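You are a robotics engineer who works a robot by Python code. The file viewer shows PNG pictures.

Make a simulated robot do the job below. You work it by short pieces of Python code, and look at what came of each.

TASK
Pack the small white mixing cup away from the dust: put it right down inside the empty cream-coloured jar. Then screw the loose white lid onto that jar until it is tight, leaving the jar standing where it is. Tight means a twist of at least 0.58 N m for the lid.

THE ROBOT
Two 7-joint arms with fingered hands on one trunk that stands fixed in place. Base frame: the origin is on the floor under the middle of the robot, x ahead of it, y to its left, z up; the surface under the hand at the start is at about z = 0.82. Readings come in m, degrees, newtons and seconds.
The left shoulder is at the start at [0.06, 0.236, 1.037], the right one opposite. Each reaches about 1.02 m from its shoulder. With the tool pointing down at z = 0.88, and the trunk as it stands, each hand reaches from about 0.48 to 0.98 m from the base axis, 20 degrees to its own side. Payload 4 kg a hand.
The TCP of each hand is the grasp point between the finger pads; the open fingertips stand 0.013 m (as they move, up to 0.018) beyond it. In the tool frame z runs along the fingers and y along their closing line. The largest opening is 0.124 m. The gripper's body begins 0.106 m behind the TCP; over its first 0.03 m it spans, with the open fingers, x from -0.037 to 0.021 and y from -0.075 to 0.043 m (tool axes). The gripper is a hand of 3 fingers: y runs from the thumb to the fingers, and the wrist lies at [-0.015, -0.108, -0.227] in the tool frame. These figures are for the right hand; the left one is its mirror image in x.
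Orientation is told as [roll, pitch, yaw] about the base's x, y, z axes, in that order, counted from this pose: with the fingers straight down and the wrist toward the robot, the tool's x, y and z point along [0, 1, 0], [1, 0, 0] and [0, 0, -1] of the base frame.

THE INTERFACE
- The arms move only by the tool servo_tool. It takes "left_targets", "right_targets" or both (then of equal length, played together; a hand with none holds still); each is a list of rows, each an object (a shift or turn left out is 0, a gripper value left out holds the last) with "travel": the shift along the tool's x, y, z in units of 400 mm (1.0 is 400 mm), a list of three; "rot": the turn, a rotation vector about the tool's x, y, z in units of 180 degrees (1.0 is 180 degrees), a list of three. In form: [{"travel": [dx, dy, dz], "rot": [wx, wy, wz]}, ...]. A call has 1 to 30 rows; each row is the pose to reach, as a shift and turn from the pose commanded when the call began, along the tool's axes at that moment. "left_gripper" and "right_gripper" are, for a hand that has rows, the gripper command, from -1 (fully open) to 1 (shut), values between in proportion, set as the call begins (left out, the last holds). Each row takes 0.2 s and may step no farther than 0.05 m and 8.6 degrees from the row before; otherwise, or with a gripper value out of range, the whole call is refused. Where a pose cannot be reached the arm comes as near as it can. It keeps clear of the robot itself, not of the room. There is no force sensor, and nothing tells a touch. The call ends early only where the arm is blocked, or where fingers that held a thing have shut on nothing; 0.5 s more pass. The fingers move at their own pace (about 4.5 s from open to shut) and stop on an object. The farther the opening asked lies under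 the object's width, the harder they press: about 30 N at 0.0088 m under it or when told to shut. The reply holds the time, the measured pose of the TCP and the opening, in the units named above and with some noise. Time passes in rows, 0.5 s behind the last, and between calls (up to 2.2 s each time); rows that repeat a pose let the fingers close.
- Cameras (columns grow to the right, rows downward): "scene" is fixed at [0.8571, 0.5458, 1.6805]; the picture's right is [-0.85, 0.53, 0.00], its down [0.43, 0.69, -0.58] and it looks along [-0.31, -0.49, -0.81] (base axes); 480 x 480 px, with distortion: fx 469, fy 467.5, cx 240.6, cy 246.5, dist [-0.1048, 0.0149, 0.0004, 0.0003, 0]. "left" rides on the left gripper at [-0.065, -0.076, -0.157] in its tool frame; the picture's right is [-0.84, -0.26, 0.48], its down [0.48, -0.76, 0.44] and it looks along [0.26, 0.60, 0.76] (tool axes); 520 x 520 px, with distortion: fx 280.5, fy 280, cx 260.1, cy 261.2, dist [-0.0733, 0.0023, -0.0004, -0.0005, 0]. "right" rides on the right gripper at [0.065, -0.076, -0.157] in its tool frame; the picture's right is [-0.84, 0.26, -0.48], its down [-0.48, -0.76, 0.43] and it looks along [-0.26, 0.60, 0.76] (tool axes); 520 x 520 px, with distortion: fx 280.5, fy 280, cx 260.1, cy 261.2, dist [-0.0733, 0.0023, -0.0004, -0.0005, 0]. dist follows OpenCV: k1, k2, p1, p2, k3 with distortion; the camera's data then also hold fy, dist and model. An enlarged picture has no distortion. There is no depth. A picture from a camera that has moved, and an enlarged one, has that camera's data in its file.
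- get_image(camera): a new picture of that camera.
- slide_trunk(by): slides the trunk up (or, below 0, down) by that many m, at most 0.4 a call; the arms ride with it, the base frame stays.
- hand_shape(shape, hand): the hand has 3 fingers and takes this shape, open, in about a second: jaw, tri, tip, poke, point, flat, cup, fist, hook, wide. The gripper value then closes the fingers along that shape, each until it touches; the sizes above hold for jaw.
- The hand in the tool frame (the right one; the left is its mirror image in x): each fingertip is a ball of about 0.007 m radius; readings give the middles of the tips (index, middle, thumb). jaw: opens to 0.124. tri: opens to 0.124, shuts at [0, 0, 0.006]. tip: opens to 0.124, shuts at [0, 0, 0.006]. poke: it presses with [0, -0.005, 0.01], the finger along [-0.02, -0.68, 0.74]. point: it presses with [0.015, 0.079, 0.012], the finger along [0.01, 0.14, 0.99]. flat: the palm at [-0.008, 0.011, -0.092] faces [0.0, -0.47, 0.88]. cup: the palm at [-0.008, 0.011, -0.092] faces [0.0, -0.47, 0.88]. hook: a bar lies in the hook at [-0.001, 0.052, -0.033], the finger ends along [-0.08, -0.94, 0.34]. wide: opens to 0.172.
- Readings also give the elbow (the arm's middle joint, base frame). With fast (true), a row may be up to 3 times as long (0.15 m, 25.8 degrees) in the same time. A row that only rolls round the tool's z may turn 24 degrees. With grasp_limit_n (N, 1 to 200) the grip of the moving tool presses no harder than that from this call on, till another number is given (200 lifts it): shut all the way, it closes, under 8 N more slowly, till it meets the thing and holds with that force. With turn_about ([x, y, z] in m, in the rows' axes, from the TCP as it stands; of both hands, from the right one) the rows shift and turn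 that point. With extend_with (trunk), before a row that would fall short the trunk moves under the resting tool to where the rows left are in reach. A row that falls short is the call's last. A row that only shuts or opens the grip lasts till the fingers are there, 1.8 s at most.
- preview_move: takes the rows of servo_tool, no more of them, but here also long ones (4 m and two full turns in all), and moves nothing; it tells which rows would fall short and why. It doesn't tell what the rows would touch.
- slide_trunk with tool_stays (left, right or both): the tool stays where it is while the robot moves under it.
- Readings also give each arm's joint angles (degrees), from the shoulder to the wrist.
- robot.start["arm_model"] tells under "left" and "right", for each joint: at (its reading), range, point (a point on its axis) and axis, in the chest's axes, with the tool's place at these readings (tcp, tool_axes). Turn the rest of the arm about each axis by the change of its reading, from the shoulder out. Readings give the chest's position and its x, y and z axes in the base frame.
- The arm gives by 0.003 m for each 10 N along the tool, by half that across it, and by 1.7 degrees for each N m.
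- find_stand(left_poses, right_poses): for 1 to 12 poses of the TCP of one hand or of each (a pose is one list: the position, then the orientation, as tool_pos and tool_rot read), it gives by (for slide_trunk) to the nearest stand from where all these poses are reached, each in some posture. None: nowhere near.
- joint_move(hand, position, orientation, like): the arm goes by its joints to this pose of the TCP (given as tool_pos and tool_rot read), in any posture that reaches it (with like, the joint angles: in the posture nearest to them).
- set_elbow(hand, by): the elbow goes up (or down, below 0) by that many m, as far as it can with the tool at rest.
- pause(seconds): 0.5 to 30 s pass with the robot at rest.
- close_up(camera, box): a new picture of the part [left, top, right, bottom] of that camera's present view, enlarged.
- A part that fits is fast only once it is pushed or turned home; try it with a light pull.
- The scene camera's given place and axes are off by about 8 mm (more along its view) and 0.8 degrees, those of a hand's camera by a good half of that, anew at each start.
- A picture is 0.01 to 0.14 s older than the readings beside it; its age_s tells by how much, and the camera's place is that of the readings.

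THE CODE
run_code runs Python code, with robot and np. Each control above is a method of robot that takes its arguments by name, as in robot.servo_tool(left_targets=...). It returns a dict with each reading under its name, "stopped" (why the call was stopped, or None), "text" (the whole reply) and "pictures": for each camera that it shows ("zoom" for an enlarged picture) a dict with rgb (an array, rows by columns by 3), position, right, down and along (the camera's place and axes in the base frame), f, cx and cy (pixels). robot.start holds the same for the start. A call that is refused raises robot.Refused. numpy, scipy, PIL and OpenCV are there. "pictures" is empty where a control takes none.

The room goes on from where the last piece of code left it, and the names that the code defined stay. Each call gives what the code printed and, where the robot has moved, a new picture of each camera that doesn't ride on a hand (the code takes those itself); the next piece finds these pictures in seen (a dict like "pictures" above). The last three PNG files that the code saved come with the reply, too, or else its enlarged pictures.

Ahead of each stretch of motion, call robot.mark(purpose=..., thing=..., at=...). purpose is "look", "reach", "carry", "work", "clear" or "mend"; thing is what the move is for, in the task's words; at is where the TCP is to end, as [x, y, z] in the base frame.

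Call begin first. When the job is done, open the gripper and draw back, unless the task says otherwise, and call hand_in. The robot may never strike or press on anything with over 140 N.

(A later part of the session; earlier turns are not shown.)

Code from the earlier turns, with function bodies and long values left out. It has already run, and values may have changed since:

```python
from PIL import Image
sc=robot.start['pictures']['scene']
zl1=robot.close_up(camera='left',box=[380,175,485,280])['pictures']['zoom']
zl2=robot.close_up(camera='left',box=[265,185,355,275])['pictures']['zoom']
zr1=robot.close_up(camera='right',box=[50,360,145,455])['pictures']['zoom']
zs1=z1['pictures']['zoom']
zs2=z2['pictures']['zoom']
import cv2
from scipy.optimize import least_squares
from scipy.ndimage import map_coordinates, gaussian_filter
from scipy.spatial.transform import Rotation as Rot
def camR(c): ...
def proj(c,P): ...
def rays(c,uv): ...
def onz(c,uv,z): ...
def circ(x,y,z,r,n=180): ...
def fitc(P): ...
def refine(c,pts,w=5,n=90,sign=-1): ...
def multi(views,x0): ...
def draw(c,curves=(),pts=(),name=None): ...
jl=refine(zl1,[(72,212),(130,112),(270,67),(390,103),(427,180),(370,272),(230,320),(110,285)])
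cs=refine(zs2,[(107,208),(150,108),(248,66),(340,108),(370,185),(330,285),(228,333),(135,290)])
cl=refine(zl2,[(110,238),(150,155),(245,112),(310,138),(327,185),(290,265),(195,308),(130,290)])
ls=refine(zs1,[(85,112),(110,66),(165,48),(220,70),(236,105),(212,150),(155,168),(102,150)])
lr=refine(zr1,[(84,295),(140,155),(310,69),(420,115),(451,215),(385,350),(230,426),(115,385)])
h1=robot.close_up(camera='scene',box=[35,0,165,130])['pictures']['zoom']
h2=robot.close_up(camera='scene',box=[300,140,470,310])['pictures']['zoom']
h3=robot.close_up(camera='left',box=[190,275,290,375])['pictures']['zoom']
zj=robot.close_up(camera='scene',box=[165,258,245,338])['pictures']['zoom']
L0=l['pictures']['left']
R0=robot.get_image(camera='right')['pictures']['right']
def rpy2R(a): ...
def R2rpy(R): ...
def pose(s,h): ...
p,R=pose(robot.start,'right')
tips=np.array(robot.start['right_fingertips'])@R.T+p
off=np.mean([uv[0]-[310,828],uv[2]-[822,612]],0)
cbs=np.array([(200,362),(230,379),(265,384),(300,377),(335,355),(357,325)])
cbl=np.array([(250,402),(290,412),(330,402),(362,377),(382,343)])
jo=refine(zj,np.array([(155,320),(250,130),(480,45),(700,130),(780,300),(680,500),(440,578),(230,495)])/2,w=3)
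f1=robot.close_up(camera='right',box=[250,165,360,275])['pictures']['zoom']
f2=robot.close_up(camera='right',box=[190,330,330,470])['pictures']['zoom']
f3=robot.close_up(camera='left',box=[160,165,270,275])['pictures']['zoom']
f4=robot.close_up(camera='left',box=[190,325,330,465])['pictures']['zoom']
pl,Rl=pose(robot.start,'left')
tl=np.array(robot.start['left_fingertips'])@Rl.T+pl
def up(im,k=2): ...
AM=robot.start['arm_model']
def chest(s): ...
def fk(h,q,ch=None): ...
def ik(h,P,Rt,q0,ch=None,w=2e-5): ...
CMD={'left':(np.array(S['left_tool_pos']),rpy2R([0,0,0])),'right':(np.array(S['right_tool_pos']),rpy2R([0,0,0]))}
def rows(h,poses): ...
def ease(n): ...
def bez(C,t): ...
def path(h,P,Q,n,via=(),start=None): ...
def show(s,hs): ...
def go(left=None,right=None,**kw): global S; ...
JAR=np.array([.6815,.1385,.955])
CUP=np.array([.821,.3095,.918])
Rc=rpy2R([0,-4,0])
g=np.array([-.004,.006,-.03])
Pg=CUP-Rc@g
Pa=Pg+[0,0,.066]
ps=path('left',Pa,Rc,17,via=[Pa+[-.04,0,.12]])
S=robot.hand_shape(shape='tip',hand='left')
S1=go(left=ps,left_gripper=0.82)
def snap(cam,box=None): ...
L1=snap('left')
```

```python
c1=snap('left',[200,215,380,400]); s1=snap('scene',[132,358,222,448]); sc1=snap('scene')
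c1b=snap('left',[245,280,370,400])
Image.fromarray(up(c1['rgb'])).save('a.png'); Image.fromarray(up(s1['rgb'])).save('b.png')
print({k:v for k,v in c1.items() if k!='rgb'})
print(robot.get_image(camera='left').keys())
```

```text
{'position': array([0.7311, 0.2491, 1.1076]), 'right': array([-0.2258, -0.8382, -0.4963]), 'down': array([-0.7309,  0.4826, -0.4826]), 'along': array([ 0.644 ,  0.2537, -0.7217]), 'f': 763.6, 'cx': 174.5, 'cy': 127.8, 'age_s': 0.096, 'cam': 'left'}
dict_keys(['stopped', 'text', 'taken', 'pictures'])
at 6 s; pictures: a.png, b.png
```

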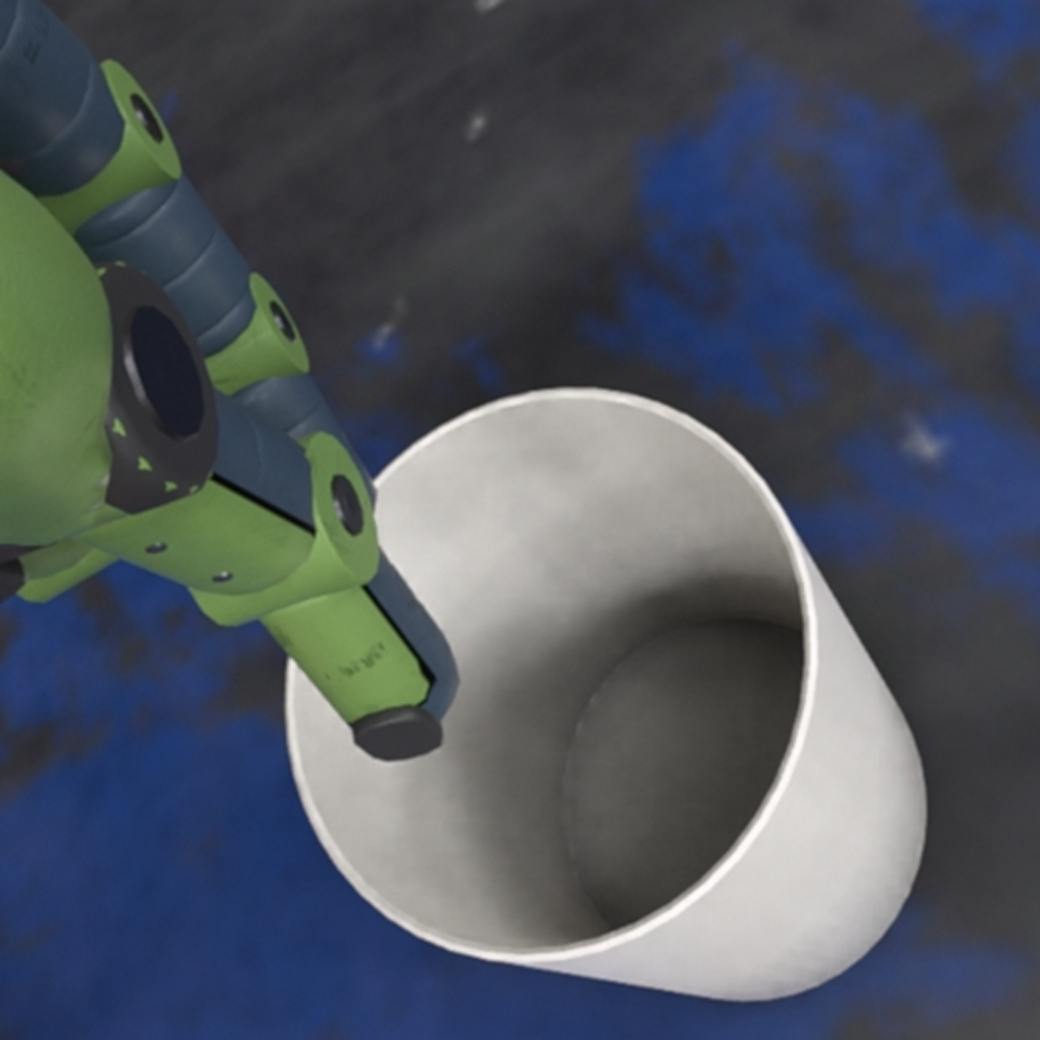

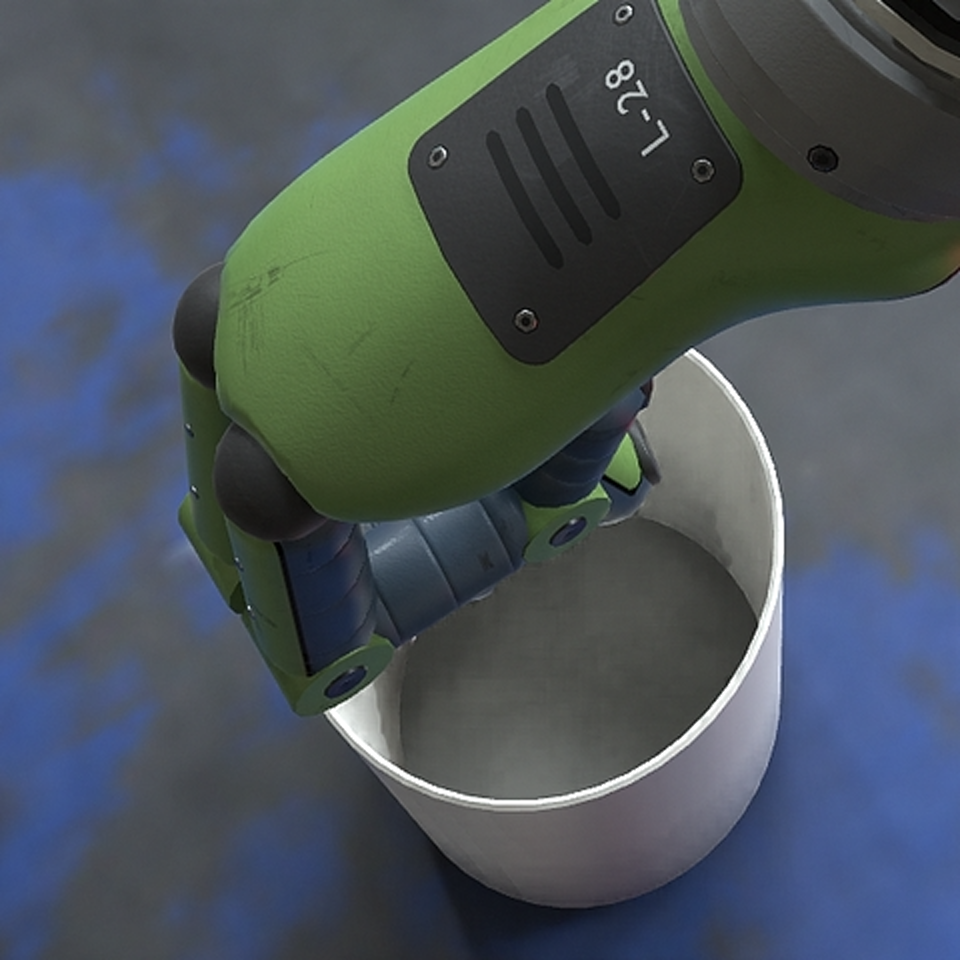

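```python
for c in (sc,zs1,zs2,zj,h1,h2): c['cam']='scene'
for c in (L0,zl1,zl2,f3,f4,h3): c['cam']='left'
for c in (R0,zr1,f1,f2): c['cam']='right'
CAL={k:np.zeros(6) for k in ('scene','left','right')}
def cor(c,cal=None):
    v=(cal or CAL)[c['cam']]; Rm=camR(c); R2=cv2.Rodrigues(np.array(v[3:]))[0]@Rm
    d=dict(c); d['position']=c['position']+Rm.T@v[:3]; d['right'],d['down'],d['along']=R2; return d
X0,Y0,RES=.5,-.6,.001
gx,gy=np.meshgrid(np.arange(750)*RES+X0,np.arange(1250)*RES+Y0,indexing='ij')
def ortho(c,z):
    P=np.c_[gx.ravel(),gy.ravel(),np.full(gx.size,z)]; uv=proj(c,P).astype(np.float32); H,W=c['rgb'].shape[:2]
    q=(P-c['position'])@camR(c).T
    ok=(uv[:,0]>1)&(uv[:,0]<W-2)&(uv[:,1]>1)&(uv[:,1]<H-2)&(q[:,2]>0)&(np.hypot(q[:,0],q[:,1])<1.5*q[:,2])
    im=cv2.remap(c['rgb'],uv[:,0].reshape(gx.shape),uv[:,1].reshape(gx.shape),cv2.INTER_LINEAR).astype(np.float32)
    return im,ok.reshape(gx.shape)
def feat(im):
    f=(im[...,2]-im[...,0])/(im.sum(2)+30); bad=(im[...,1]>im[...,2]*1.12+4)|(im[...,0]>im[...,2]*1.25+4)|(im[...,0]>170)
    return gaussian_filter(f,1.2).astype(np.float32),bad
tiles=[snap('scene',b) for b in ([0,200,160,360],[0,320,160,480],[90,130,250,290],[200,330,350,480])]+[sc]
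ZT=.823; REF=[]
for t in tiles:
    im,ok=ortho(t,ZT); f,bad=feat(im); REF.append((t,f,ok&~bad))
MATCH=[]
def addview(c,hw=22,sr=18,step=25):
    cc=cor(c); im,ok=ortho(cc,ZT); f,bad=feat(im); ok=ok&~bad; used=set(); n=0
    for t,fr,okr in REF:
        A=[];B=[]
        for i in range(hw+sr,750-hw-sr,step):
            for j in range(hw+sr,1250-hw-sr,step):
                if (i,j) in used or not ok[i-hw:i+hw+1,j-hw:j+hw+1].all() or not okr[i-hw-5:i+hw+6,j-hw-5:j+hw+6].all(): continue
                T=f[i-hw:i+hw+1,j-hw:j+hw+1]
                a,b=np.gradient(T); ev=np.linalg.eigvalsh([[np.mean(a*a),np.mean(a*b)],[np.mean(a*b),np.mean(b*b)]])
                if T.std()<.025 or ev[0]<.2*ev[1]: continue
                m=cv2.matchTemplate(fr[i-hw-sr:i+hw+sr+1,j-hw-sr:j+hw+sr+1],T,cv2.TM_CCOEFF_NORMED); a,b=np.unravel_index(m.argmax(),m.shape)
                if m.max()<.92 or min(a,b)==0 or max(a,b)==2*sr: continue
                da=.5*(m[a-1,b]-m[a+1,b])/(m[a-1,b]-2*m[a,b]+m[a+1,b]); db=.5*(m[a,b-1]-m[a,b+1])/(m[a,b-1]-2*m[a,b]+m[a,b+1])
                A.append([X0+i*RES,Y0+j*RES,ZT]); B.append([X0+(i+a+da-sr)*RES,Y0+(j+b+db-sr)*RES,ZT]); used.add((i,j))
        if A: MATCH.append((c,proj(cc,np.array(A)),t,proj(t,np.array(B)))); n+=len(A)
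    return n
ex=[snap('right',[0,150,200,350]),snap('right',[0,340,180,520]),snap('left',[300,130,520,350]),snap('left',[130,330,320,520])]
print([addview(c) for c in [L0,R0,L1,zl1,zl2,f3]+ex])
def keep(c,uv,z,tol=.0005):
    for _ in range(4):
        P=onz(c,uv,z); x,y,rr,_s=fitc(P); e=abs(np.hypot(P[:,0]-x,P[:,1]-y)-rr); uv=uv[e<max(tol,1.5*_s)]
    return uv
e1=refine(c1,np.array([(287,700),(400,458),(580,387),(740,452),(818,650),(740,865),(540,960),(360,895)])/2,w=3); e1=e1[~((e1[:,0]<195)&(e1[:,1]<335))]; e1=keep(c1,e1,.918)
EDG=[('jar',zj,jo),('jar',zl1,jl),('cup',zs2,cs),('cup',zl2,cl),('cup',c1,e1),('lid',zs1,ls),('lid',zr1,keep(zr1,lr,.84,.0002))]
# fingertip ball centres as seen
PT=[(f1,np.array([(140,560),(266,632)])/1.5,tips[:2],.001),(f2,np.array([(955,632)])/1.5,tips[2:],.0012),
    (f3,np.array([(607,553),(485,626)])/1.5,tl[:2],.001),(f4,np.array([(1352-780,620)])/1.5,tl[2:],.0012),
    (h1,np.array([(310,828),(822,612)])/2,tips[[0,2]],.0012)]
PT[1]=(f2,np.array([(955-780,632)])/1.5,tips[2:],.0012)
OBJ={'jar':[.6815,.1385,.955,.047],'cup':[.821,.3095,.918,.0395],'lid':[.63,-.068,.84,.05]}
def ba():
    global CAL,OBJ,ZTAB
    ks=list(OBJ)
    def un(x): return {k:x[6*i:6*i+6] for i,k in enumerate(('scene','left','right'))},x[18],{k:x[19+4*i:23+4*i] for i,k in enumerate(ks)}
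    def res(x,parts=False):
        cal,zt,ob=un(x); o=[cal['scene']/np.r_[.005,.005,.01,[.008]*3],cal['left']/np.r_[[.003]*3,[.005]*3],cal['right']/np.r_[[.003]*3,[.005]*3]]
        m=np.concatenate([(onz(cor(a,cal),ua,zt)-onz(cor(b,cal),ub,zt))[:,:2].ravel() for a,ua,b,ub in MATCH]); o.append(m/.0015); E=[]
        for k,c,uv in EDG:
            P=onz(cor(c,cal),uv,ob[k][2]); e=np.hypot(P[:,0]-ob[k][0],P[:,1]-ob[k][1])-ob[k][3]; E.append(e); o.append(e/.0012)
        T=[]
        for c,uv,P,sg in PT:
            cc=cor(c,cal); e=np.cross(rays(cc,uv),P-cc['position']).ravel(); T.append(e); o.append(e/sg)
        if parts: return m,E,T
        return np.concatenate(o)
    x0=np.r_[CAL['scene'],CAL['left'],CAL['right'],ZT,np.concatenate([OBJ[k] for k in ks])]
    s=least_squares(res,x0,loss='soft_l1',x_scale=.003); CAL,ZTAB,OBJ=un(s.x); sd=np.sqrt(np.diag(np.linalg.inv(s.jac.T@s.jac)))
    m,E,T=res(s.x,True); print(CAL,'\ntable',ZTAB,sd[18],'\n',OBJ,'\nsd',sd[19:]); print('match',np.median(abs(m)),len(m)//2,'edges',[round(1000*np.sqrt(np.mean(e**2)),2).item() for e in E],'tips',[round(1000*abs(t).max(),1).item() for t in T])
ba()
```

```text
[107, 122, 55, 0, 1, 0, 92, 8, 48, 3]
{'scene': array([ 0.0005, -0.0028, -0.0025, -0.002 , -0.0015,  0.0005]), 'left': array([ 0.005 ,  0.0024, -0.0024, -0.0023, -0.0042, -0.0068]), 'right': array([-0.0022,  0.0009,  0.0024, -0.0025, -0.0023,  0.0019])} 
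table 0.8245955107133882 0.001116607816991436 
 {'jar': array([0.6765, 0.1322, 0.9499, 0.0478]), 'cup': array([0.8183, 0.3043, 0.9123, 0.0399]), 'lid': array([ 0.6307, -0.0684,  0.8367,  0.0499])} 
sd [0.0007 0.0006 0.001  0.0001 0.0008 0.0006 0.001  0.0001 0.0008 0.0008
 0.0012 0.0001]
match 0.0003250721092643155 436 edges [0.2, 0.16, 0.11, 0.2, 0.28, 0.36, 0.14] tips [0.9, 1.2, 0.7, 1.5, 1.2]
at 6 s; pictures: 033_zoom.png, 034_zoom.png, 035_zoom.png
```

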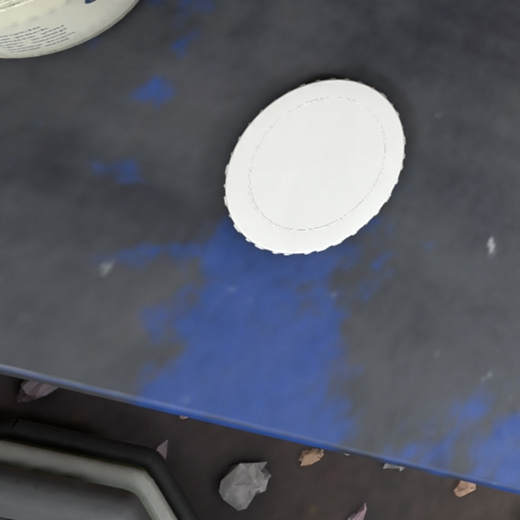

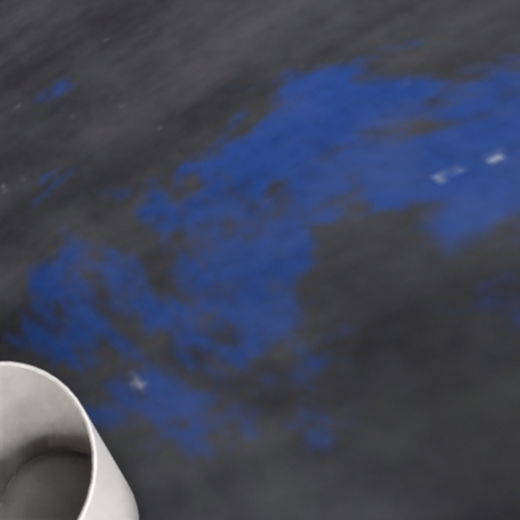

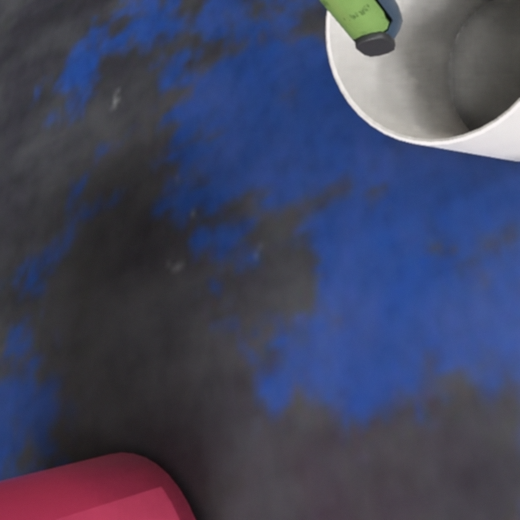

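```python
def pixoff(full,z):
    H,W=z['rgb'].shape[:2]; u,v=np.meshgrid(np.arange(W),np.arange(H)); d=rays(z,np.c_[u.ravel(),v.ravel()])@camR(z).T@camR(full)
    uv=proj(full,full['position']+d).astype(np.float32)
    a=cv2.remap(full['rgb'],uv[:,0].reshape(H,W),uv[:,1].reshape(H,W),cv2.INTER_CUBIC).astype(np.float32).mean(2); b=gaussian_filter(z['rgb'].astype(np.float32).mean(2),1.5)
    w=np.eye(2,3,dtype=np.float32); _,w=cv2.findTransformECC(b,a,w,cv2.MOTION_TRANSLATION); return w[:,2],z['f']/full['f']
print(pixoff(sc1,tiles[2]),pixoff(sc1,tiles[0]),pixoff(R0,ex[1]),pixoff(L1,c1))
cb1=np.array([(740,999),(790,997),(850,966),(900,905),(924,840)])/2
print('cup bottom',multi([(cor(zs2),cbs),(cor(zl2),cbl),(cor(c1),cb1)],[.82,.31,.82,.033]))
print('cup rim',multi([(cor(zs2),cs),(cor(zl2),cl),(cor(c1),e1)],[.82,.31,.91,.039]))
p1,R1=pose(S1,'left')
def onx(c,u,x,pp,RR):
    c=cor(c); d=rays(c,u)[0]@RR; o=(c['position']-pp)@RR; return o+d*(x-o[0])/d[0]
print('open, left cam')
for nm,c,u,x in [('pip',f3,(401,238),-.018),('dip',f3,(558,394),-.0165),('tm',f4,(1045-780,176),-.012),('ti',f4,(1281-780,452),-.009)]: print(nm,onx(c,np.array(u)/1.5,x,pl,Rl))
print('now, left cam')
for nm,u,x in [('pip',(147,118),-.015),('dip',(282,320),-.011),('tm',(167,372),-.012),('ti',(347,505),-.0105)]: print(nm,onx(c1,np.array(u)/2,x,p1,R1))
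print('middle, scene')
for nm,u,x in [('mcp',(272,482),.014),('pip',(346,683),.0205),('dip',(569,531),.018),('imcp',(228,325),-.012)]: print(nm,onx(s1,np.array(u)/2,x,p1,R1),onx(s1,np.array(u)/2,x+.002,p1,R1))
```

```text
(array([-0.7453, -0.9442], dtype=float32), 2.9417910447761195) (array([ 2.2197, -0.7705], dtype=float32), 2.8513859275053304) (array([-0.3974, -0.5128], dtype=float32), 2.2452762923351157) (array([-0.8987, -1.0315], dtype=float32), 2.7222816399286986)
cup bottom (array([0.8181, 0.3047, 0.8219, 0.0336]), np.float64(0.43137108223808857))
cup rim (array([0.8183, 0.3043, 0.9123, 0.0399]), np.float64(0.2036504337613532))
open, left cam
pip [-0.018   0.0682 -0.0476]
dip [-0.0165  0.0733 -0.0162]
tm [-0.012  -0.0395 -0.0564]
ti [-0.009  -0.0574 -0.0205]
now, left cam
pip [-0.015   0.0373 -0.0455]
dip [-0.011  0.027 -0.015]
tm [-0.012   0.0028 -0.0489]
ti [-0.0105  0.0024 -0.0111]
middle, scene
mcp [ 0.014   0.0408 -0.1096] [ 0.016   0.0412 -0.1153]
pip [ 0.0205  0.0392 -0.0411] [ 0.0225  0.0397 -0.0476]
dip [ 0.018   0.003  -0.0422] [ 0.02    0.0038 -0.0486]
imcp [-0.012   0.0359 -0.0981] [-0.01    0.0363 -0.1033]
at 6 s; pictures: none, as the robot has not moved
```

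```python
_proj,_rays=proj,rays
def proj(c,P): return _proj(c,P)-.5
def rays(c,uv): return _rays(c,np.array(uv,float)+.5)
ba()
print('cup bottom',multi([(cor(zs2),cbs),(cor(zl2),cbl),(cor(c1),cb1)],[.82,.31,.82,.033]))
def tri(obs):
    A=np.zeros((3,3));b=np.zeros(3);L=[]
    for c,u in obs:
        c=cor(c); d=rays(c,u)[0]; M=np.eye(3)-np.outer(d,d); A+=M; b+=M@c['position']; L.append((M,c['position']))
    X=np.linalg.solve(A,b); return X,max(np.linalg.norm(M@(X-o)) for M,o in L)
pr,Rr=pose(robot.start,'right'); J={}
for nm,us,c,u in [('pip',(260,641),f1,(348,244)),('dip',(278,765),f1,(193,402)),('tm',(697,429),f2,(1262-780,197)),('ti',(780,548),f2,(1027-780,462))]:
    X,e=tri([(h1,np.array(us)/2),(c,np.array(u)/1.5)]); J[nm]=(X-pr)@Rr; print(nm,J[nm],e)
tt=np.array(robot.start['right_fingertips'][2]); d1=np.linalg.norm(J['ti']-tt); d2=np.linalg.norm(J['tm']-J['ti']); print(d1,d2)
t1=np.array(S1['left_fingertips'][2])
for x in np.arange(-.010,-.026,-.002):
    a=onx(c1,np.array((347,505))/2,x,p1,R1); b=onx(c1,np.array((167,372))/2,x,p1,R1); print(a,round(np.linalg.norm(a-t1),4),b)
print(proj(cor(c1),np.array(S1['left_fingertips'])@R1.T+p1)*2)
```

```text
{'scene': array([ 0.0018, -0.0028, -0.0022, -0.0026,  0.0005,  0.0006]), 'left': array([ 0.0051,  0.0028, -0.0024, -0.0035, -0.0038, -0.0054]), 'right': array([-0.0021,  0.0007,  0.0026, -0.0032, -0.002 ,  0.0032])} 
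table 0.8236565534531407 0.0010841180561818292 
 {'jar': array([0.6766, 0.1321, 0.9503, 0.0478]), 'cup': array([0.8181, 0.3042, 0.9128, 0.0399]), 'lid': array([ 0.631 , -0.0688,  0.8368,  0.0499])} 
sd [0.0007 0.0006 0.0009 0.0001 0.0008 0.0006 0.001  0.0001 0.0008 0.0007
 0.0012 0.0001]
match 0.00021374363183122858 436 edges [0.25, 0.22, 0.11, 0.14, 0.13, 0.36, 0.11] tips [1.1, 0.9, 0.4, 1.6, 1.2]
cup bottom (array([0.8179, 0.3045, 0.8231, 0.0338]), np.float64(0.4281658148104097))
pip [ 0.0185  0.0659 -0.0504] 5.0693982738884496e-05
dip [ 0.0167  0.0713 -0.019 ] 0.00015100419029461938
tm [ 0.015  -0.0429 -0.0638] 5.070694023220788e-05
ti [ 0.0102 -0.0582 -0.0255] 7.387270658956268e-05
0.0310758953426353 0.041549608571084515
[-0.01    0.0029 -0.0096] 0.0232 [-0.01    0.0053 -0.0449]
[-0.012   0.     -0.0146] 0.0263 [-0.012   0.0024 -0.0487]
[-0.014  -0.0028 -0.0196] 0.0303 [-0.014  -0.0005 -0.0525]
[-0.016  -0.0057 -0.0246] 0.0349 [-0.016  -0.0035 -0.0563]
[-0.018  -0.0085 -0.0296] 0.04 [-0.018  -0.0064 -0.0601]
[-0.02   -0.0114 -0.0346] 0.0452 [-0.02   -0.0093 -0.0639]
[-0.022  -0.0142 -0.0396] 0.0507 [-0.022  -0.0123 -0.0677]
[-0.024  -0.0171 -0.0446] 0.0563 [-0.024  -0.0152 -0.0715]
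[[317.6828 502.7269]
 [-48.0048 527.729 ]
 [384.2572 681.208 ]]
at 6 s; pictures: none, as the robot has not moved
```

```python
MIR=np.array([-1,1,1.])
# hand points (left tool frame) seen in pictures: name, view, pixel, pose, mirror
HP=[]
for nm,a,b in [('s1',(1578-960,174),(624,14)),('s2',(1666-960,245),(702,170)),('s3',(1541-960,358),(526,320)),('s4',(1454-960,275),(437,156)),('wb',(1785-960,204),(822,158))]:
    HP+=[(nm,h2,(np.array(a)+.5)/2-.5,(pl,Rl),1),(nm,s1,(np.array(b)+.5)/2-.5,(p1,R1),1)]
for nm,a in [('s1',(497,62)),('s4',(390,163))]: HP.append((nm,h1,(np.array(a)+.5)/2-.5,(pr,Rr),MIR))
for nm,us,c,u,c2,u2 in [('pip',(260,641),f1,(348,244),f3,(401,238)),('dip',(278,765),f1,(193,402),f3,(558,394)),('tm',(697,429),f2,(1262-780,197),f4,(1045-780,176)),('ti',(780,548),f2,(1027-780,462),f4,(1281-780,452))]:
    HP+=[(nm,h1,(np.array(us)+.5)/2-.5,(pr,Rr),MIR),(nm,c,np.array(u)/1.5,(pr,Rr),MIR),(nm,c2,np.array(u2)/1.5,(pl,Rl),1)]
HX={'s1':[-.01,-.02,-.15],'s2':[.01,-.02,-.15],'s3':[.01,.01,-.13],'s4':[-.01,.01,-.13],'wb':[.02,-.04,-.17]}
for k in J: HX[k]=J[k]*MIR
def ba():
    global CAL,OBJ,ZTAB,HX
    ks=list(OBJ); hk=list(HX); n0=19+4*len(ks)
    def un(x): return {k:x[6*i:6*i+6] for i,k in enumerate(('scene','left','right'))},x[18],{k:x[19+4*i:23+4*i] for i,k in enumerate(ks)},{k:x[n0+3*i:n0+3*i+3] for i,k in enumerate(hk)}
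    def res(x,parts=False):
        cal,zt,ob,hx=un(x); o=[cal['scene']/np.r_[.005,.005,.01,[.008]*3],cal['left']/np.r_[[.003]*3,[.005]*3],cal['right']/np.r_[[.003]*3,[.005]*3]]
        m=np.concatenate([(onz(cor(a,cal),ua,zt)-onz(cor(b,cal),ub,zt))[:,:2].ravel() for a,ua,b,ub in MATCH]); o.append(m/.0015); E=[]
        for k,c,uv in EDG:
            P=onz(cor(c,cal),uv,ob[k][2]); e=np.hypot(P[:,0]-ob[k][0],P[:,1]-ob[k][1])-ob[k][3]; E.append(e); o.append(e/.0015)
        T=[]
        for c,uv,P,sg in PT:
            cc=cor(c,cal); e=np.cross(rays(cc,uv),P-cc['position']).ravel(); T.append(e); o.append(e/sg)
        for nm,c,uv,(pp,RR),mi in HP:
            cc=cor(c,cal); e=np.cross(rays(cc,uv),RR@(hx[nm]*mi)+pp-cc['position']).ravel(); T.append(e); o.append(e/.0004)
        if parts: return m,E,T
        return np.concatenate(o)
    x0=np.r_[CAL['scene'],CAL['left'],CAL['right'],ZT,np.concatenate([OBJ[k] for k in ks]),np.concatenate([HX[k] for k in hk])]
    s=least_squares(res,x0,loss='soft_l1',x_scale=.003); CAL,ZTAB,OBJ,HX=un(s.x); sd=np.sqrt(np.diag(np.linalg.inv(s.jac.T@s.jac)))
    m,E,T=res(s.x,True); print(CAL,'\ntable',ZTAB,sd[18],'\n',OBJ,'\nsd',sd[19:n0]); print('match',np.median(abs(m)),len(m)//2,'edges',[round(1000*np.sqrt(np.mean(e**2)),2).item() for e in E],'tips',[round(1000*abs(t).max(),1).item() for t in T])
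ba(); print(HX)
def ondist(c,u,ref,d,pp,RR):
    c=cor(c); r_=rays(c,u)[0]@RR; o=(c['position']-pp)@RR; b=(ref-o)@r_; h=np.sqrt(max(0,d*d-np.sum((ref-o-b*r_)**2))); return o+(b-h)*r_
tl0=np.array(robot.start['left_fingertips'])
ti=ondist(c1,np.array((347,505))/2,t1,np.linalg.norm(HX['ti']-tl0[2]),p1,R1); tm=ondist(c1,np.array((167,372))/2,ti,np.linalg.norm(HX['ti']-HX['tm']),p1,R1)
i1=np.array(S1['left_fingertips'][0])
dp=ondist(c1,np.array((282,320))/2,i1,np.linalg.norm(HX['dip']-tl0[0]),p1,R1); pp_=ondist(c1,np.array((147,118))/2,dp,np.linalg.norm(HX['dip']-HX['pip']),p1,R1)
print('ti',ti,'tm',tm,'dip',dp,'pip',pp_,'ip mid',ondist(c1,np.array((283,545))/2,t1,.0293,p1,R1))
# jar floor
fl=np.array([(300,510),(350,467),(420,436),(480,423),(555,420),(620,432),(680,460)])/2
for z in (.822,.826,.83,.834): print(z,np.hypot(*(onz(cor(zj),fl,z)[:,:2]-OBJ['jar'][:2]).T),np.hypot(*(onz(cor(zl1),[(150,287),(200,264),(260,257),(310,266),(338,281)],z)[:,:2]-OBJ['jar'][:2]).T))
```

```text
{'scene': array([ 0.0014, -0.0035, -0.0029, -0.0011, -0.0003,  0.0004]), 'left': array([ 0.0045,  0.0028, -0.0023, -0.0035, -0.0035, -0.0062]), 'right': array([-0.0022,  0.0009,  0.0031, -0.0034, -0.0009,  0.0016])} 
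table 0.8235609916095478 0.0010182042921943212 
 {'jar': array([0.6767, 0.1328, 0.9504, 0.0478]), 'cup': array([0.8184, 0.3049, 0.9129, 0.0399]), 'lid': array([ 0.6311, -0.068 ,  0.8366,  0.0499])} 
sd [0.0007 0.0004 0.001  0.0001 0.0007 0.0004 0.001  0.0001 0.0008 0.0006
 0.0012 0.0002]
match 0.00022712109964367205 436 edges [0.26, 0.23, 0.13, 0.14, 0.16, 0.37, 0.14] tips [0.8, 1.0, 0.8, 1.0, 1.3, 0.1, 0.2, 0.0, 0.1, 0.1, 0.1, 0.2, 0.2, 0.2, 0.3, 0.2, 0.1, 0.3, 0.2, 0.4, 0.1, 0.1, 0.2, 0.1, 0.2, 0.1, 0.0, 0.1, 0.0]
{'s1': array([-0.0041, -0.0212, -0.1473]), 's2': array([ 0.0201, -0.0196, -0.1496]), 's3': array([ 0.0201,  0.006 , -0.1327]), 's4': array([-0.0044,  0.0062, -0.1339]), 'wb': array([ 0.0323, -0.0301, -0.1655]), 'pip': array([-0.0183,  0.0658, -0.05  ]), 'dip': array([-0.0167,  0.0712, -0.0187]), 'tm': array([-0.0155, -0.0428, -0.0641]), 'ti': array([-0.0106, -0.0582, -0.0256])}
ti [-0.0136 -0.0029 -0.0204] tm [-0.0181 -0.0071 -0.0617] dip [-0.0103  0.0272 -0.0148] pip [-0.0137  0.0386 -0.0443] ip mid [-0.0056 -0.0041 -0.0214]
0.822 [0.0528 0.0538 0.0538 0.0537 0.0539 0.0539 0.0532] [0.0533 0.0542 0.0545 0.0539 0.0523]
0.826 [0.051  0.0517 0.0515 0.0514 0.0516 0.0518 0.0514] [0.0512 0.0518 0.052  0.0516 0.0503]
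0.83 [0.0492 0.0496 0.0492 0.049  0.0494 0.0497 0.0496] [0.0492 0.0494 0.0495 0.0494 0.0483]
0.834 [0.0474 0.0476 0.047  0.0467 0.0471 0.0476 0.0478] [0.0472 0.047  0.047  0.0471 0.0464]
at 6 s; pictures: none, as the robot has not moved
```

```python
from scipy.optimize import minimize, brentq
NOW={'i':[(-.012,.036,-.099),(-.006,.0385,-.044),(-.003,.027,-.0155),(-.0006,.0132,.0045)],'t':[(-.008,-.0235,-.1115),(-.0075,-.008,-.062),(-.0047,-.0038,-.021),(-.0015,-.0113,.0067)],'m':[(.011,.04,-.101),(.012,.039,-.041),(.01,.003,-.038),(.0085,-.007,-.057)]}
OPN={'i':[(-.012,.036,-.099),(-.006,.066,-.05),(-.003,.071,-.019),(.0004,.0683,.0044)],'t':[(-.008,-.0235,-.1115),(-.005,-.043,-.064),(-.002,-.058,-.0256),(0,-.0684,.0016)],'m':NOW['m']}
RAD={'i':[.009,.008,.0075,.007],'m':[.009,.008,.0075,.007],'t':[.017,.0105,.0085,.008]}
def balls(w):
    s=(w-.0088)/(.1227-.0088); C=[];Rr_=[];N=[]
    for k in 'itm':
        Jn=np.array(NOW[k])*(1-s)+np.array(OPN[k])*s
        for a in range(3):
            for t in np.linspace(0,1,12):
                C.append(Jn[a]*(1-t)+Jn[a+1]*t); Rr_.append(RAD[k][a]*(1-t)+RAD[k][a+1]*t); N.append(f'{k}{a+t:.1f}')
    return np.array(C),np.array(Rr_),np.array(N)
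def gap(C,Rr_,xy,zr,r0,tp):
    rho=np.hypot(*(C[:,:2]-xy).T); dz=C[:,2]-zr
    return np.where(dz<0,r0+dz*tp-rho,np.hypot(r0-rho,dz))-Rr_
def best(w,Q,dep):
    C,Rr_,N=balls(w); C=C@Q.T
    s=minimize(lambda v:-gap(C,Rr_,v/1000,dep,.0385,.068).min()*1000,[3,0.1],method='Nelder-Mead',options=dict(initial_simplex=[[0,0],[4,0],[0,3]],xatol=.02,fatol=.005)); return -s.fun/1000,s.x/1000,C,Rr_,N
for dep in (.03,.04,.048,.056,.064):
  for tilt in (-4,-7,-10,-13):
    Q=rpy2R([0,tilt,0]); w=brentq(lambda w:best(w,Q,dep)[0],-.01,.06,xtol=1e-4); _,xy,C,Rr_,N=best(w,Q,dep); gp=gap(C,Rr_,xy,dep,.0385,.068)
    sj=minimize(lambda v:-min(gap(C,Rr_,xy+v/1000,dep+.033,.0459,0).min(),.006-np.hypot(*v)/1000)*1000,[0,0],method='Nelder-Mead',options=dict(initial_simplex=[[0,0],[-3,0],[0,2]]))
    f=lambda m:round(gp[m].min()*1000,1).item()
    print(dep,tilt,'w %.4f'%w,xy,'clr now %.4f'%best(.0088,Q,dep)[0],'ttip',f(N=='t3.0'),'tup',f(np.array([n[0]=='t' and float(n[1:])<2 for n in N])),'pip',f(N=='i1.0'),'dip',f(N=='i2.0'),'idx',f(np.array([n[0]=='i' for n in N])),'mid',f(np.array([n[0]=='m' for n in N])),'| jar clr %.1f'%-sj.fun,sj.x.round(1))
```

```text
0.03 -4 w 0.0307 [ 0.0061 -0.0027] clr now 0.0082 ttip 0.0 tup 6.7 pip 10.5 dip 2.1 idx 0.0 mid 6.6 | jar clr 4.7 [ 1.3 -0.1]
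0.03 -7 w 0.0336 [ 0.005  -0.0026] clr now 0.0098 ttip 0.0 tup 4.9 pip 12.9 dip 1.0 idx 0.0 mid 8.7 | jar clr 4.4 [ 0.2 -1.6]
0.03 -10 w 0.0363 [ 0.004  -0.0024] clr now 0.0111 ttip 0.0 tup 2.7 pip 15.3 dip 0.3 idx 0.0 mid 10.8 | jar clr 3.0 [-2.2 -1.9]
0.03 -13 w 0.0387 [ 0.0033 -0.002 ] clr now 0.0112 ttip 0.0 tup 0.5 pip 17.7 dip 0.0 idx 0.0 mid 12.9 | jar clr 1.2 [-4.8 -0.6]
0.04 -4 w 0.0265 [ 0.0076 -0.0012] clr now 0.0048 ttip -0.0 tup 5.2 pip 2.0 dip 4.4 idx 0.0 mid 0.0 | jar clr 4.5 [-1.2 -0.9]
0.04 -7 w 0.0306 [ 0.0058 -0.0031] clr now 0.0060 ttip 0.0 tup 3.4 pip 3.9 dip 2.3 idx 0.0 mid 0.7 | jar clr 3.0 [-2.8 -1.2]
0.04 -10 w 0.0342 [ 0.0044 -0.0029] clr now 0.0063 ttip 0.0 tup 1.2 pip 6.1 dip 0.7 idx 0.0 mid 2.5 | jar clr 1.0 [-5.  -0.6]
0.04 -13 w 0.0351 [ 0.0026 -0.0045] clr now 0.0067 ttip 1.6 tup -0.0 pip 8.2 dip -0.0 idx -0.0 mid 3.6 | jar clr -0.6 [-6.6 -0.5]
0.048 -4 w 0.0231 [ 0.0087 -0.0008] clr now 0.0041 ttip 0.0 tup 3.9 pip 0.0 dip 6.2 idx 0.0 mid 0.0 | jar clr 2.6 [-3.3 -0.7]
0.048 -7 w 0.0276 [ 0.0068 -0.0019] clr now 0.0042 ttip 0.0 tup 1.8 pip 0.0 dip 3.8 idx 0.0 mid 0.0 | jar clr 0.9 [-5.1 -0.8]
0.048 -10 w 0.0313 [ 0.0046 -0.0027] clr now 0.0040 ttip 0.7 tup 0.0 pip 0.6 dip 1.5 idx 0.0 mid 0.0 | jar clr -0.8 [-6.8 -0.8]
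0.048 -13 w 0.0305 [ 0.0017 -0.0022] clr now 0.0038 ttip 4.5 tup 0.0 pip 1.5 dip 0.3 idx 0.0 mid 0.0 | jar clr -2.1 [-8.1 -1. ]
0.056 -4 w 0.0214 [ 0.009  -0.0002] clr now 0.0032 ttip 0.0 tup 2.6 pip 0.0 dip 6.5 idx 0.0 mid 0.0 | jar clr 0.8 [-5.1 -1.1]
0.056 -7 w 0.0259 [ 0.0071 -0.0014] clr now 0.0028 ttip 0.0 tup 0.4 pip 0.0 dip 4.2 idx 0.0 mid 0.0 | jar clr -1.1 [-7.  -1.1]
0.056 -10 w 0.0247 [ 0.0042 -0.0007] clr now 0.0021 ttip 3.9 tup 0.0 pip 0.0 dip 2.9 idx 0.0 mid 0.0 | jar clr -2.5 [-8.3 -1.4]
0.056 -13 w 0.0200 [0.0007 0.0013] clr now 0.0015 ttip 10.0 tup 0.0 pip 0.0 dip 2.1 idx 0.0 mid 0.0 | jar clr -3.9 [-9.7 -2. ]
0.064 -4 w 0.0183 [0.0091 0.001 ] clr now 0.0011 ttip 0.9 tup 0.0 pip 0.0 dip 7.1 idx 0.0 mid 0.0 | jar clr -1.0 [-6.8 -1.6]
0.064 -7 w 0.0115 [0.0062 0.002 ] clr now 0.0003 ttip 7.3 tup 0.0 pip 1.0 dip 7.6 idx 1.0 mid 0.0 | jar clr -2.7 [-8.4 -2. ]
0.064 -10 w 0.0044 [0.0036 0.0022] clr now -0.0004 ttip 13.6 tup 0.0 pip 2.6 dip 8.7 idx 2.6 mid 0.0 | jar clr -4.4 [-10.2  -2.2]
0.064 -13 w -0.0050 [0.0011 0.0019] clr now -0.0014 ttip 20.4 tup -0.0 pip 4.8 dip 10.6 idx 4.8 mid -0.0 | jar clr -6.5 [-12.3  -2.5]
at 6 s; pictures: none, as the robot has not moved
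```

```python
Rc=rpy2R([0,-12.5,0]); Pg=np.array([.8184-.0035,.3049+.0025,.9129-.033])
robot.mark(purpose='reach',thing='small white mixing cup',at=Pg.tolist())
S2=go(left=path('left',Pg,Rc,8,via=[Pg+[0,0,.045]]),left_gripper=0.55)
c2=snap('left',[170,190,370,400]); s2=snap('scene',[132,368,222,458])
Image.fromarray(up(c2['rgb'])).save('a.png'); Image.fromarray(up(s2['rgb'])).save('b.png')
```

```text
left pos [0.8134, 0.3069, 0.8825] rot [0.0, -12.3, -0.2] cmd [0.8149 0.3074 0.8799] [  0.  -12.5   0. ] w 0.0245 
  tips [[-0.0004, 0.0211, 0.0045], [0.0097, -0.0078, -0.0557], [-0.0021, -0.0167, 0.0083]] q [-5.5, 41.7, -17.5, 88.7, -31.9, -0.7, 20.5]
t 7.6 stopped None chest [0.0023, 0.0, 1.0369]
at 8 s; pictures: scene, a.png, b.png
```

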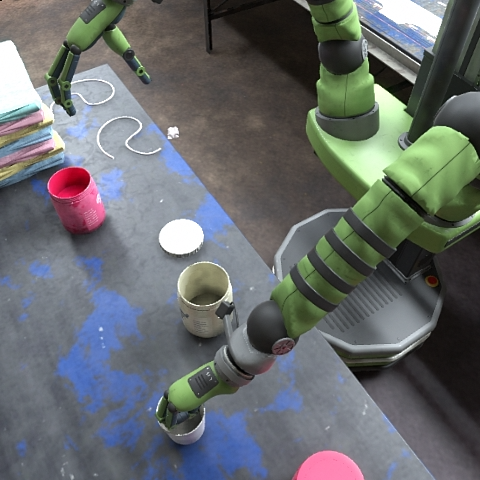

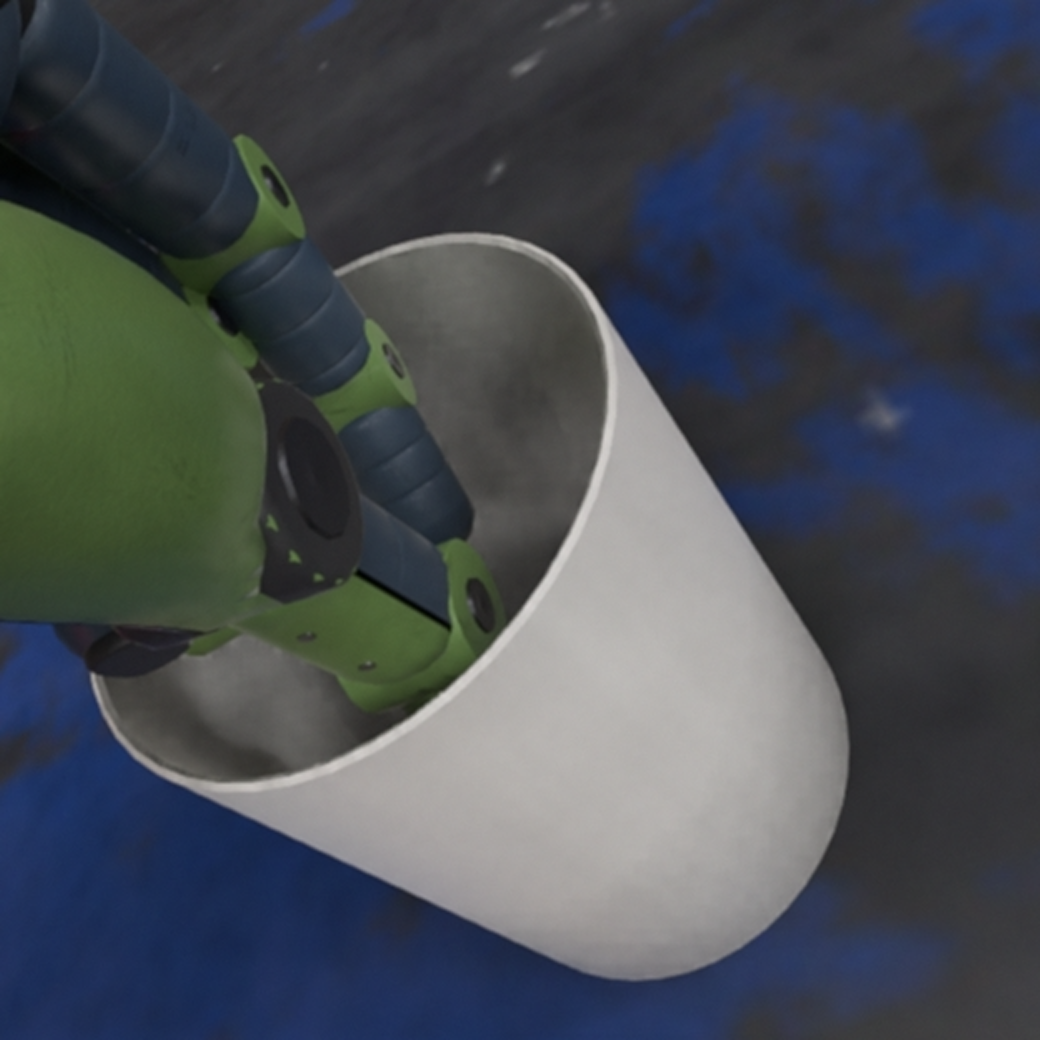

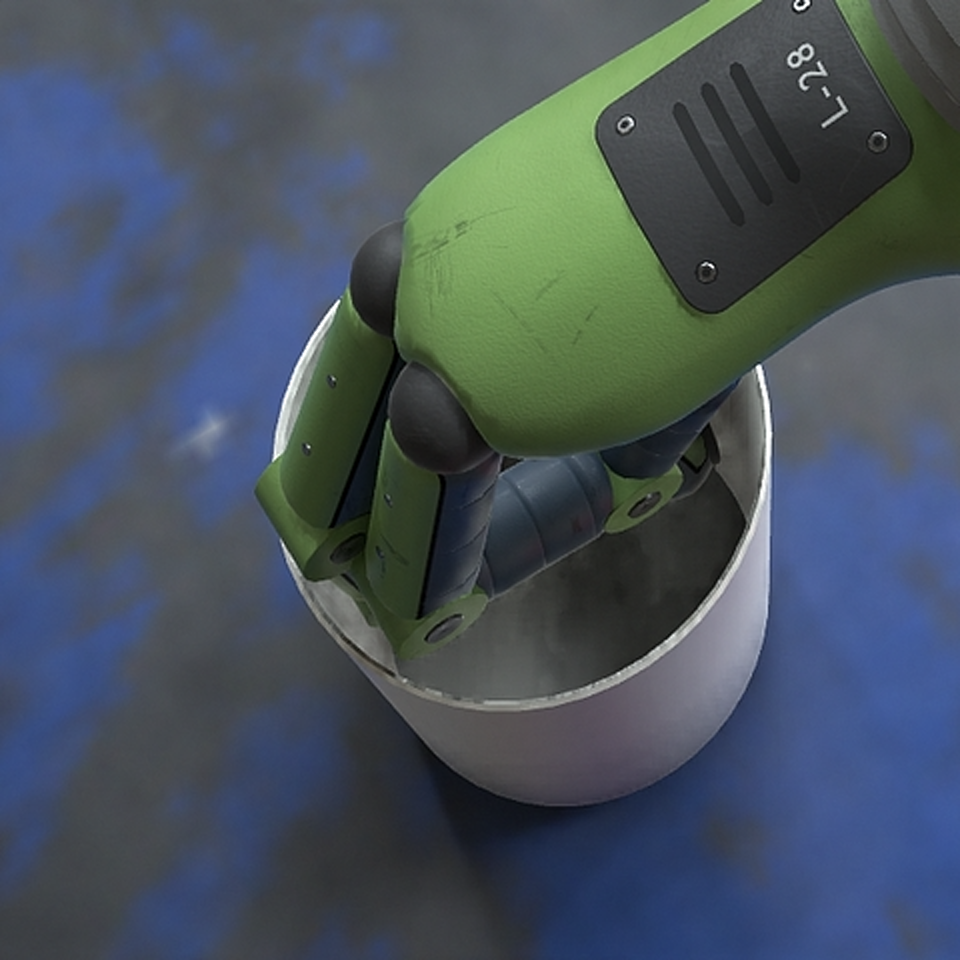

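```python
MOUNT={'left':((L0['position']-pl)@Rl,camR(L0)@Rl),'right':((R0['position']-pr)@Rr,camR(R0)@Rr)}
print(MOUNT, (L1['position']-p1)@R1)
def tp(c):
    o,M=MOUNT[c['cam']]; Q=camR(c).T@M; return c['position']-Q@o,Q
p2,R2=tp(c2); print(p2,R2rpy(R2))
t2=np.array(S2['left_fingertips'][2]); i2=np.array(S2['left_fingertips'][0])
ti2=ondist(c2,np.array((481,605))/2,t2,np.linalg.norm(HX['ti']-tl0[2]),p2,R2); tm2=ondist(c2,np.array((315,477))/2,ti2,np.linalg.norm(HX['ti']-HX['tm']),p2,R2)
dp2=ondist(c2,np.array((393,360))/2,i2,np.linalg.norm(HX['dip']-tl0[0]),p2,R2); pp2=ondist(c2,np.array((275,186))/2,dp2,np.linalg.norm(HX['dip']-HX['pip']),p2,R2)
print('ti',ti2,'tm',tm2,'dip',dp2,'pip',pp2)
e2=np.array([(345,267),(400,243),(470,232),(540,247),(595,300),(617,400),(590,520),(520,625),(430,712),(330,772),(240,793),(160,773),(105,722)])/2
print(fitc(onz(cor(c2),e2,.9129)))
for n_,v in [('ttip',t2),('ti',ti2),('tm',tm2),('itip',i2),('dip',dp2),('pip',pp2)]: print(n_,R2@v+p2-OBJ['cup'][:3])
```

```text
{'left': (array([-0.0635, -0.075 , -0.1557]), array([[-0.8381, -0.2556,  0.482 ],
       [ 0.4826, -0.7593,  0.4365],
       [ 0.2544,  0.5985,  0.7597]])), 'right': (array([ 0.0647, -0.0764, -0.1577]), array([[-0.8368,  0.256 , -0.484 ],
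       [-0.4834, -0.7606,  0.4335],
       [-0.2572,  0.5967,  0.7602]]))} [-0.0649 -0.0755 -0.1575]
[0.8134 0.3077 0.8829] [  0.1811 -12.2807  -0.0603]
ti [-0.0132 -0.0074 -0.019 ] tm [-0.0174 -0.0097 -0.0604] dip [-0.0098  0.035  -0.015 ] pip [-0.0135  0.0446 -0.0451]
(np.float64(0.8200502758164627), np.float64(0.3049349000719631), np.float64(0.03952779334117875), np.float64(0.0002193591368677851))
ttip [-0.0195  0.0007 -0.0417]
ti [-0.0162 -0.0104 -0.013 ]
tm [-0.0273 -0.0148  0.0269]
itip [ 0.0166  0.0024 -0.0299]
dip [ 0.0261 -0.0071 -0.0079]
pip [ 0.029  -0.0109  0.0235]
at 8 s; pictures: none, as the robot has not moved
```

```python
S3=go(left=[CMD['left']],left_gripper=0.20,grasp_limit_n=12)
c3=snap('left',[170,190,370,400]); s3=snap('scene',[132,368,222,458])
p3,R3=pose(S3,'left'); print((c3['position']-p3)@R3, R2rpy(tp(c3)[1]))
Image.fromarray(up(c3['rgb'])).save('a.png'); Image.fromarray(up(s3['rgb'])).save('b.png'); print(S3['text'])
```

```text
left pos [0.8144, 0.3068, 0.8848] rot [0.1, -12.8, -0.1] cmd [0.8149 0.3074 0.8799] [  0.  -12.5   0. ] w 0.0368 
  tips [[-0.0002, 0.0254, 0.005], [0.0097, -0.0078, -0.0557], [-0.0009, -0.0255, 0.0081]] q [-5.7, 41.6, -17.7, 88.7, -31.8, -1.1, 20.6]
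t 12.9 stopped None chest [0.0019, -0.0001, 1.037]
[-0.063  -0.0748 -0.157 ] [  0.0514 -12.6844  -0.0339]
clock: 12.9
left_tool_pos: [0.8144, 0.3068, 0.8848]
left_tool_rot: [0.1, -12.8, -0.1]
left_gripper_width: 0.0368
left_shape: tip
left_fingertips: [[-0.0002, 0.0254, 0.005], [0.0097, -0.0078, -0.0557], [-0.0009, -0.0255, 0.0081]]
left_joint angles: [-5.7, 41.6, -17.7, 88.7, -31.8, -1.1, 20.6]
left_elbow: [0.3533, 0.3144, 1.2995]
right_tool_pos: [0.694, -0.1273, 1.213]
right_tool_rot: [0.0, 0.1, 0.0]
right_gripper_width: 0.1238
right_shape: jaw
right_fingertips: [[0.0079, 0.0696, 0.0053], [-0.0096, 0.0693, 0.0046], [0.0, -0.069, 0.0018]]
right_joint angles: [-32.1, 24.4, -13.3, 71.7, -27.7, 56.8, 24.2]
right_elbow: [0.2341, -0.2614, 1.3947]
left joints allow a turn about the tool's z of: [100.0, -130.0]
trunk travel left (down, up): [-0.4, 0.19]
chest position: [0.0019, -0.0001, 1.037]
chest axes: [[1.0, 0.0, -0.0021], [0.0, 1.0, -0.0002], [0.0021, 0.0002, 1.0]]
at 14 s; pictures: scene, a.png, b.png
```

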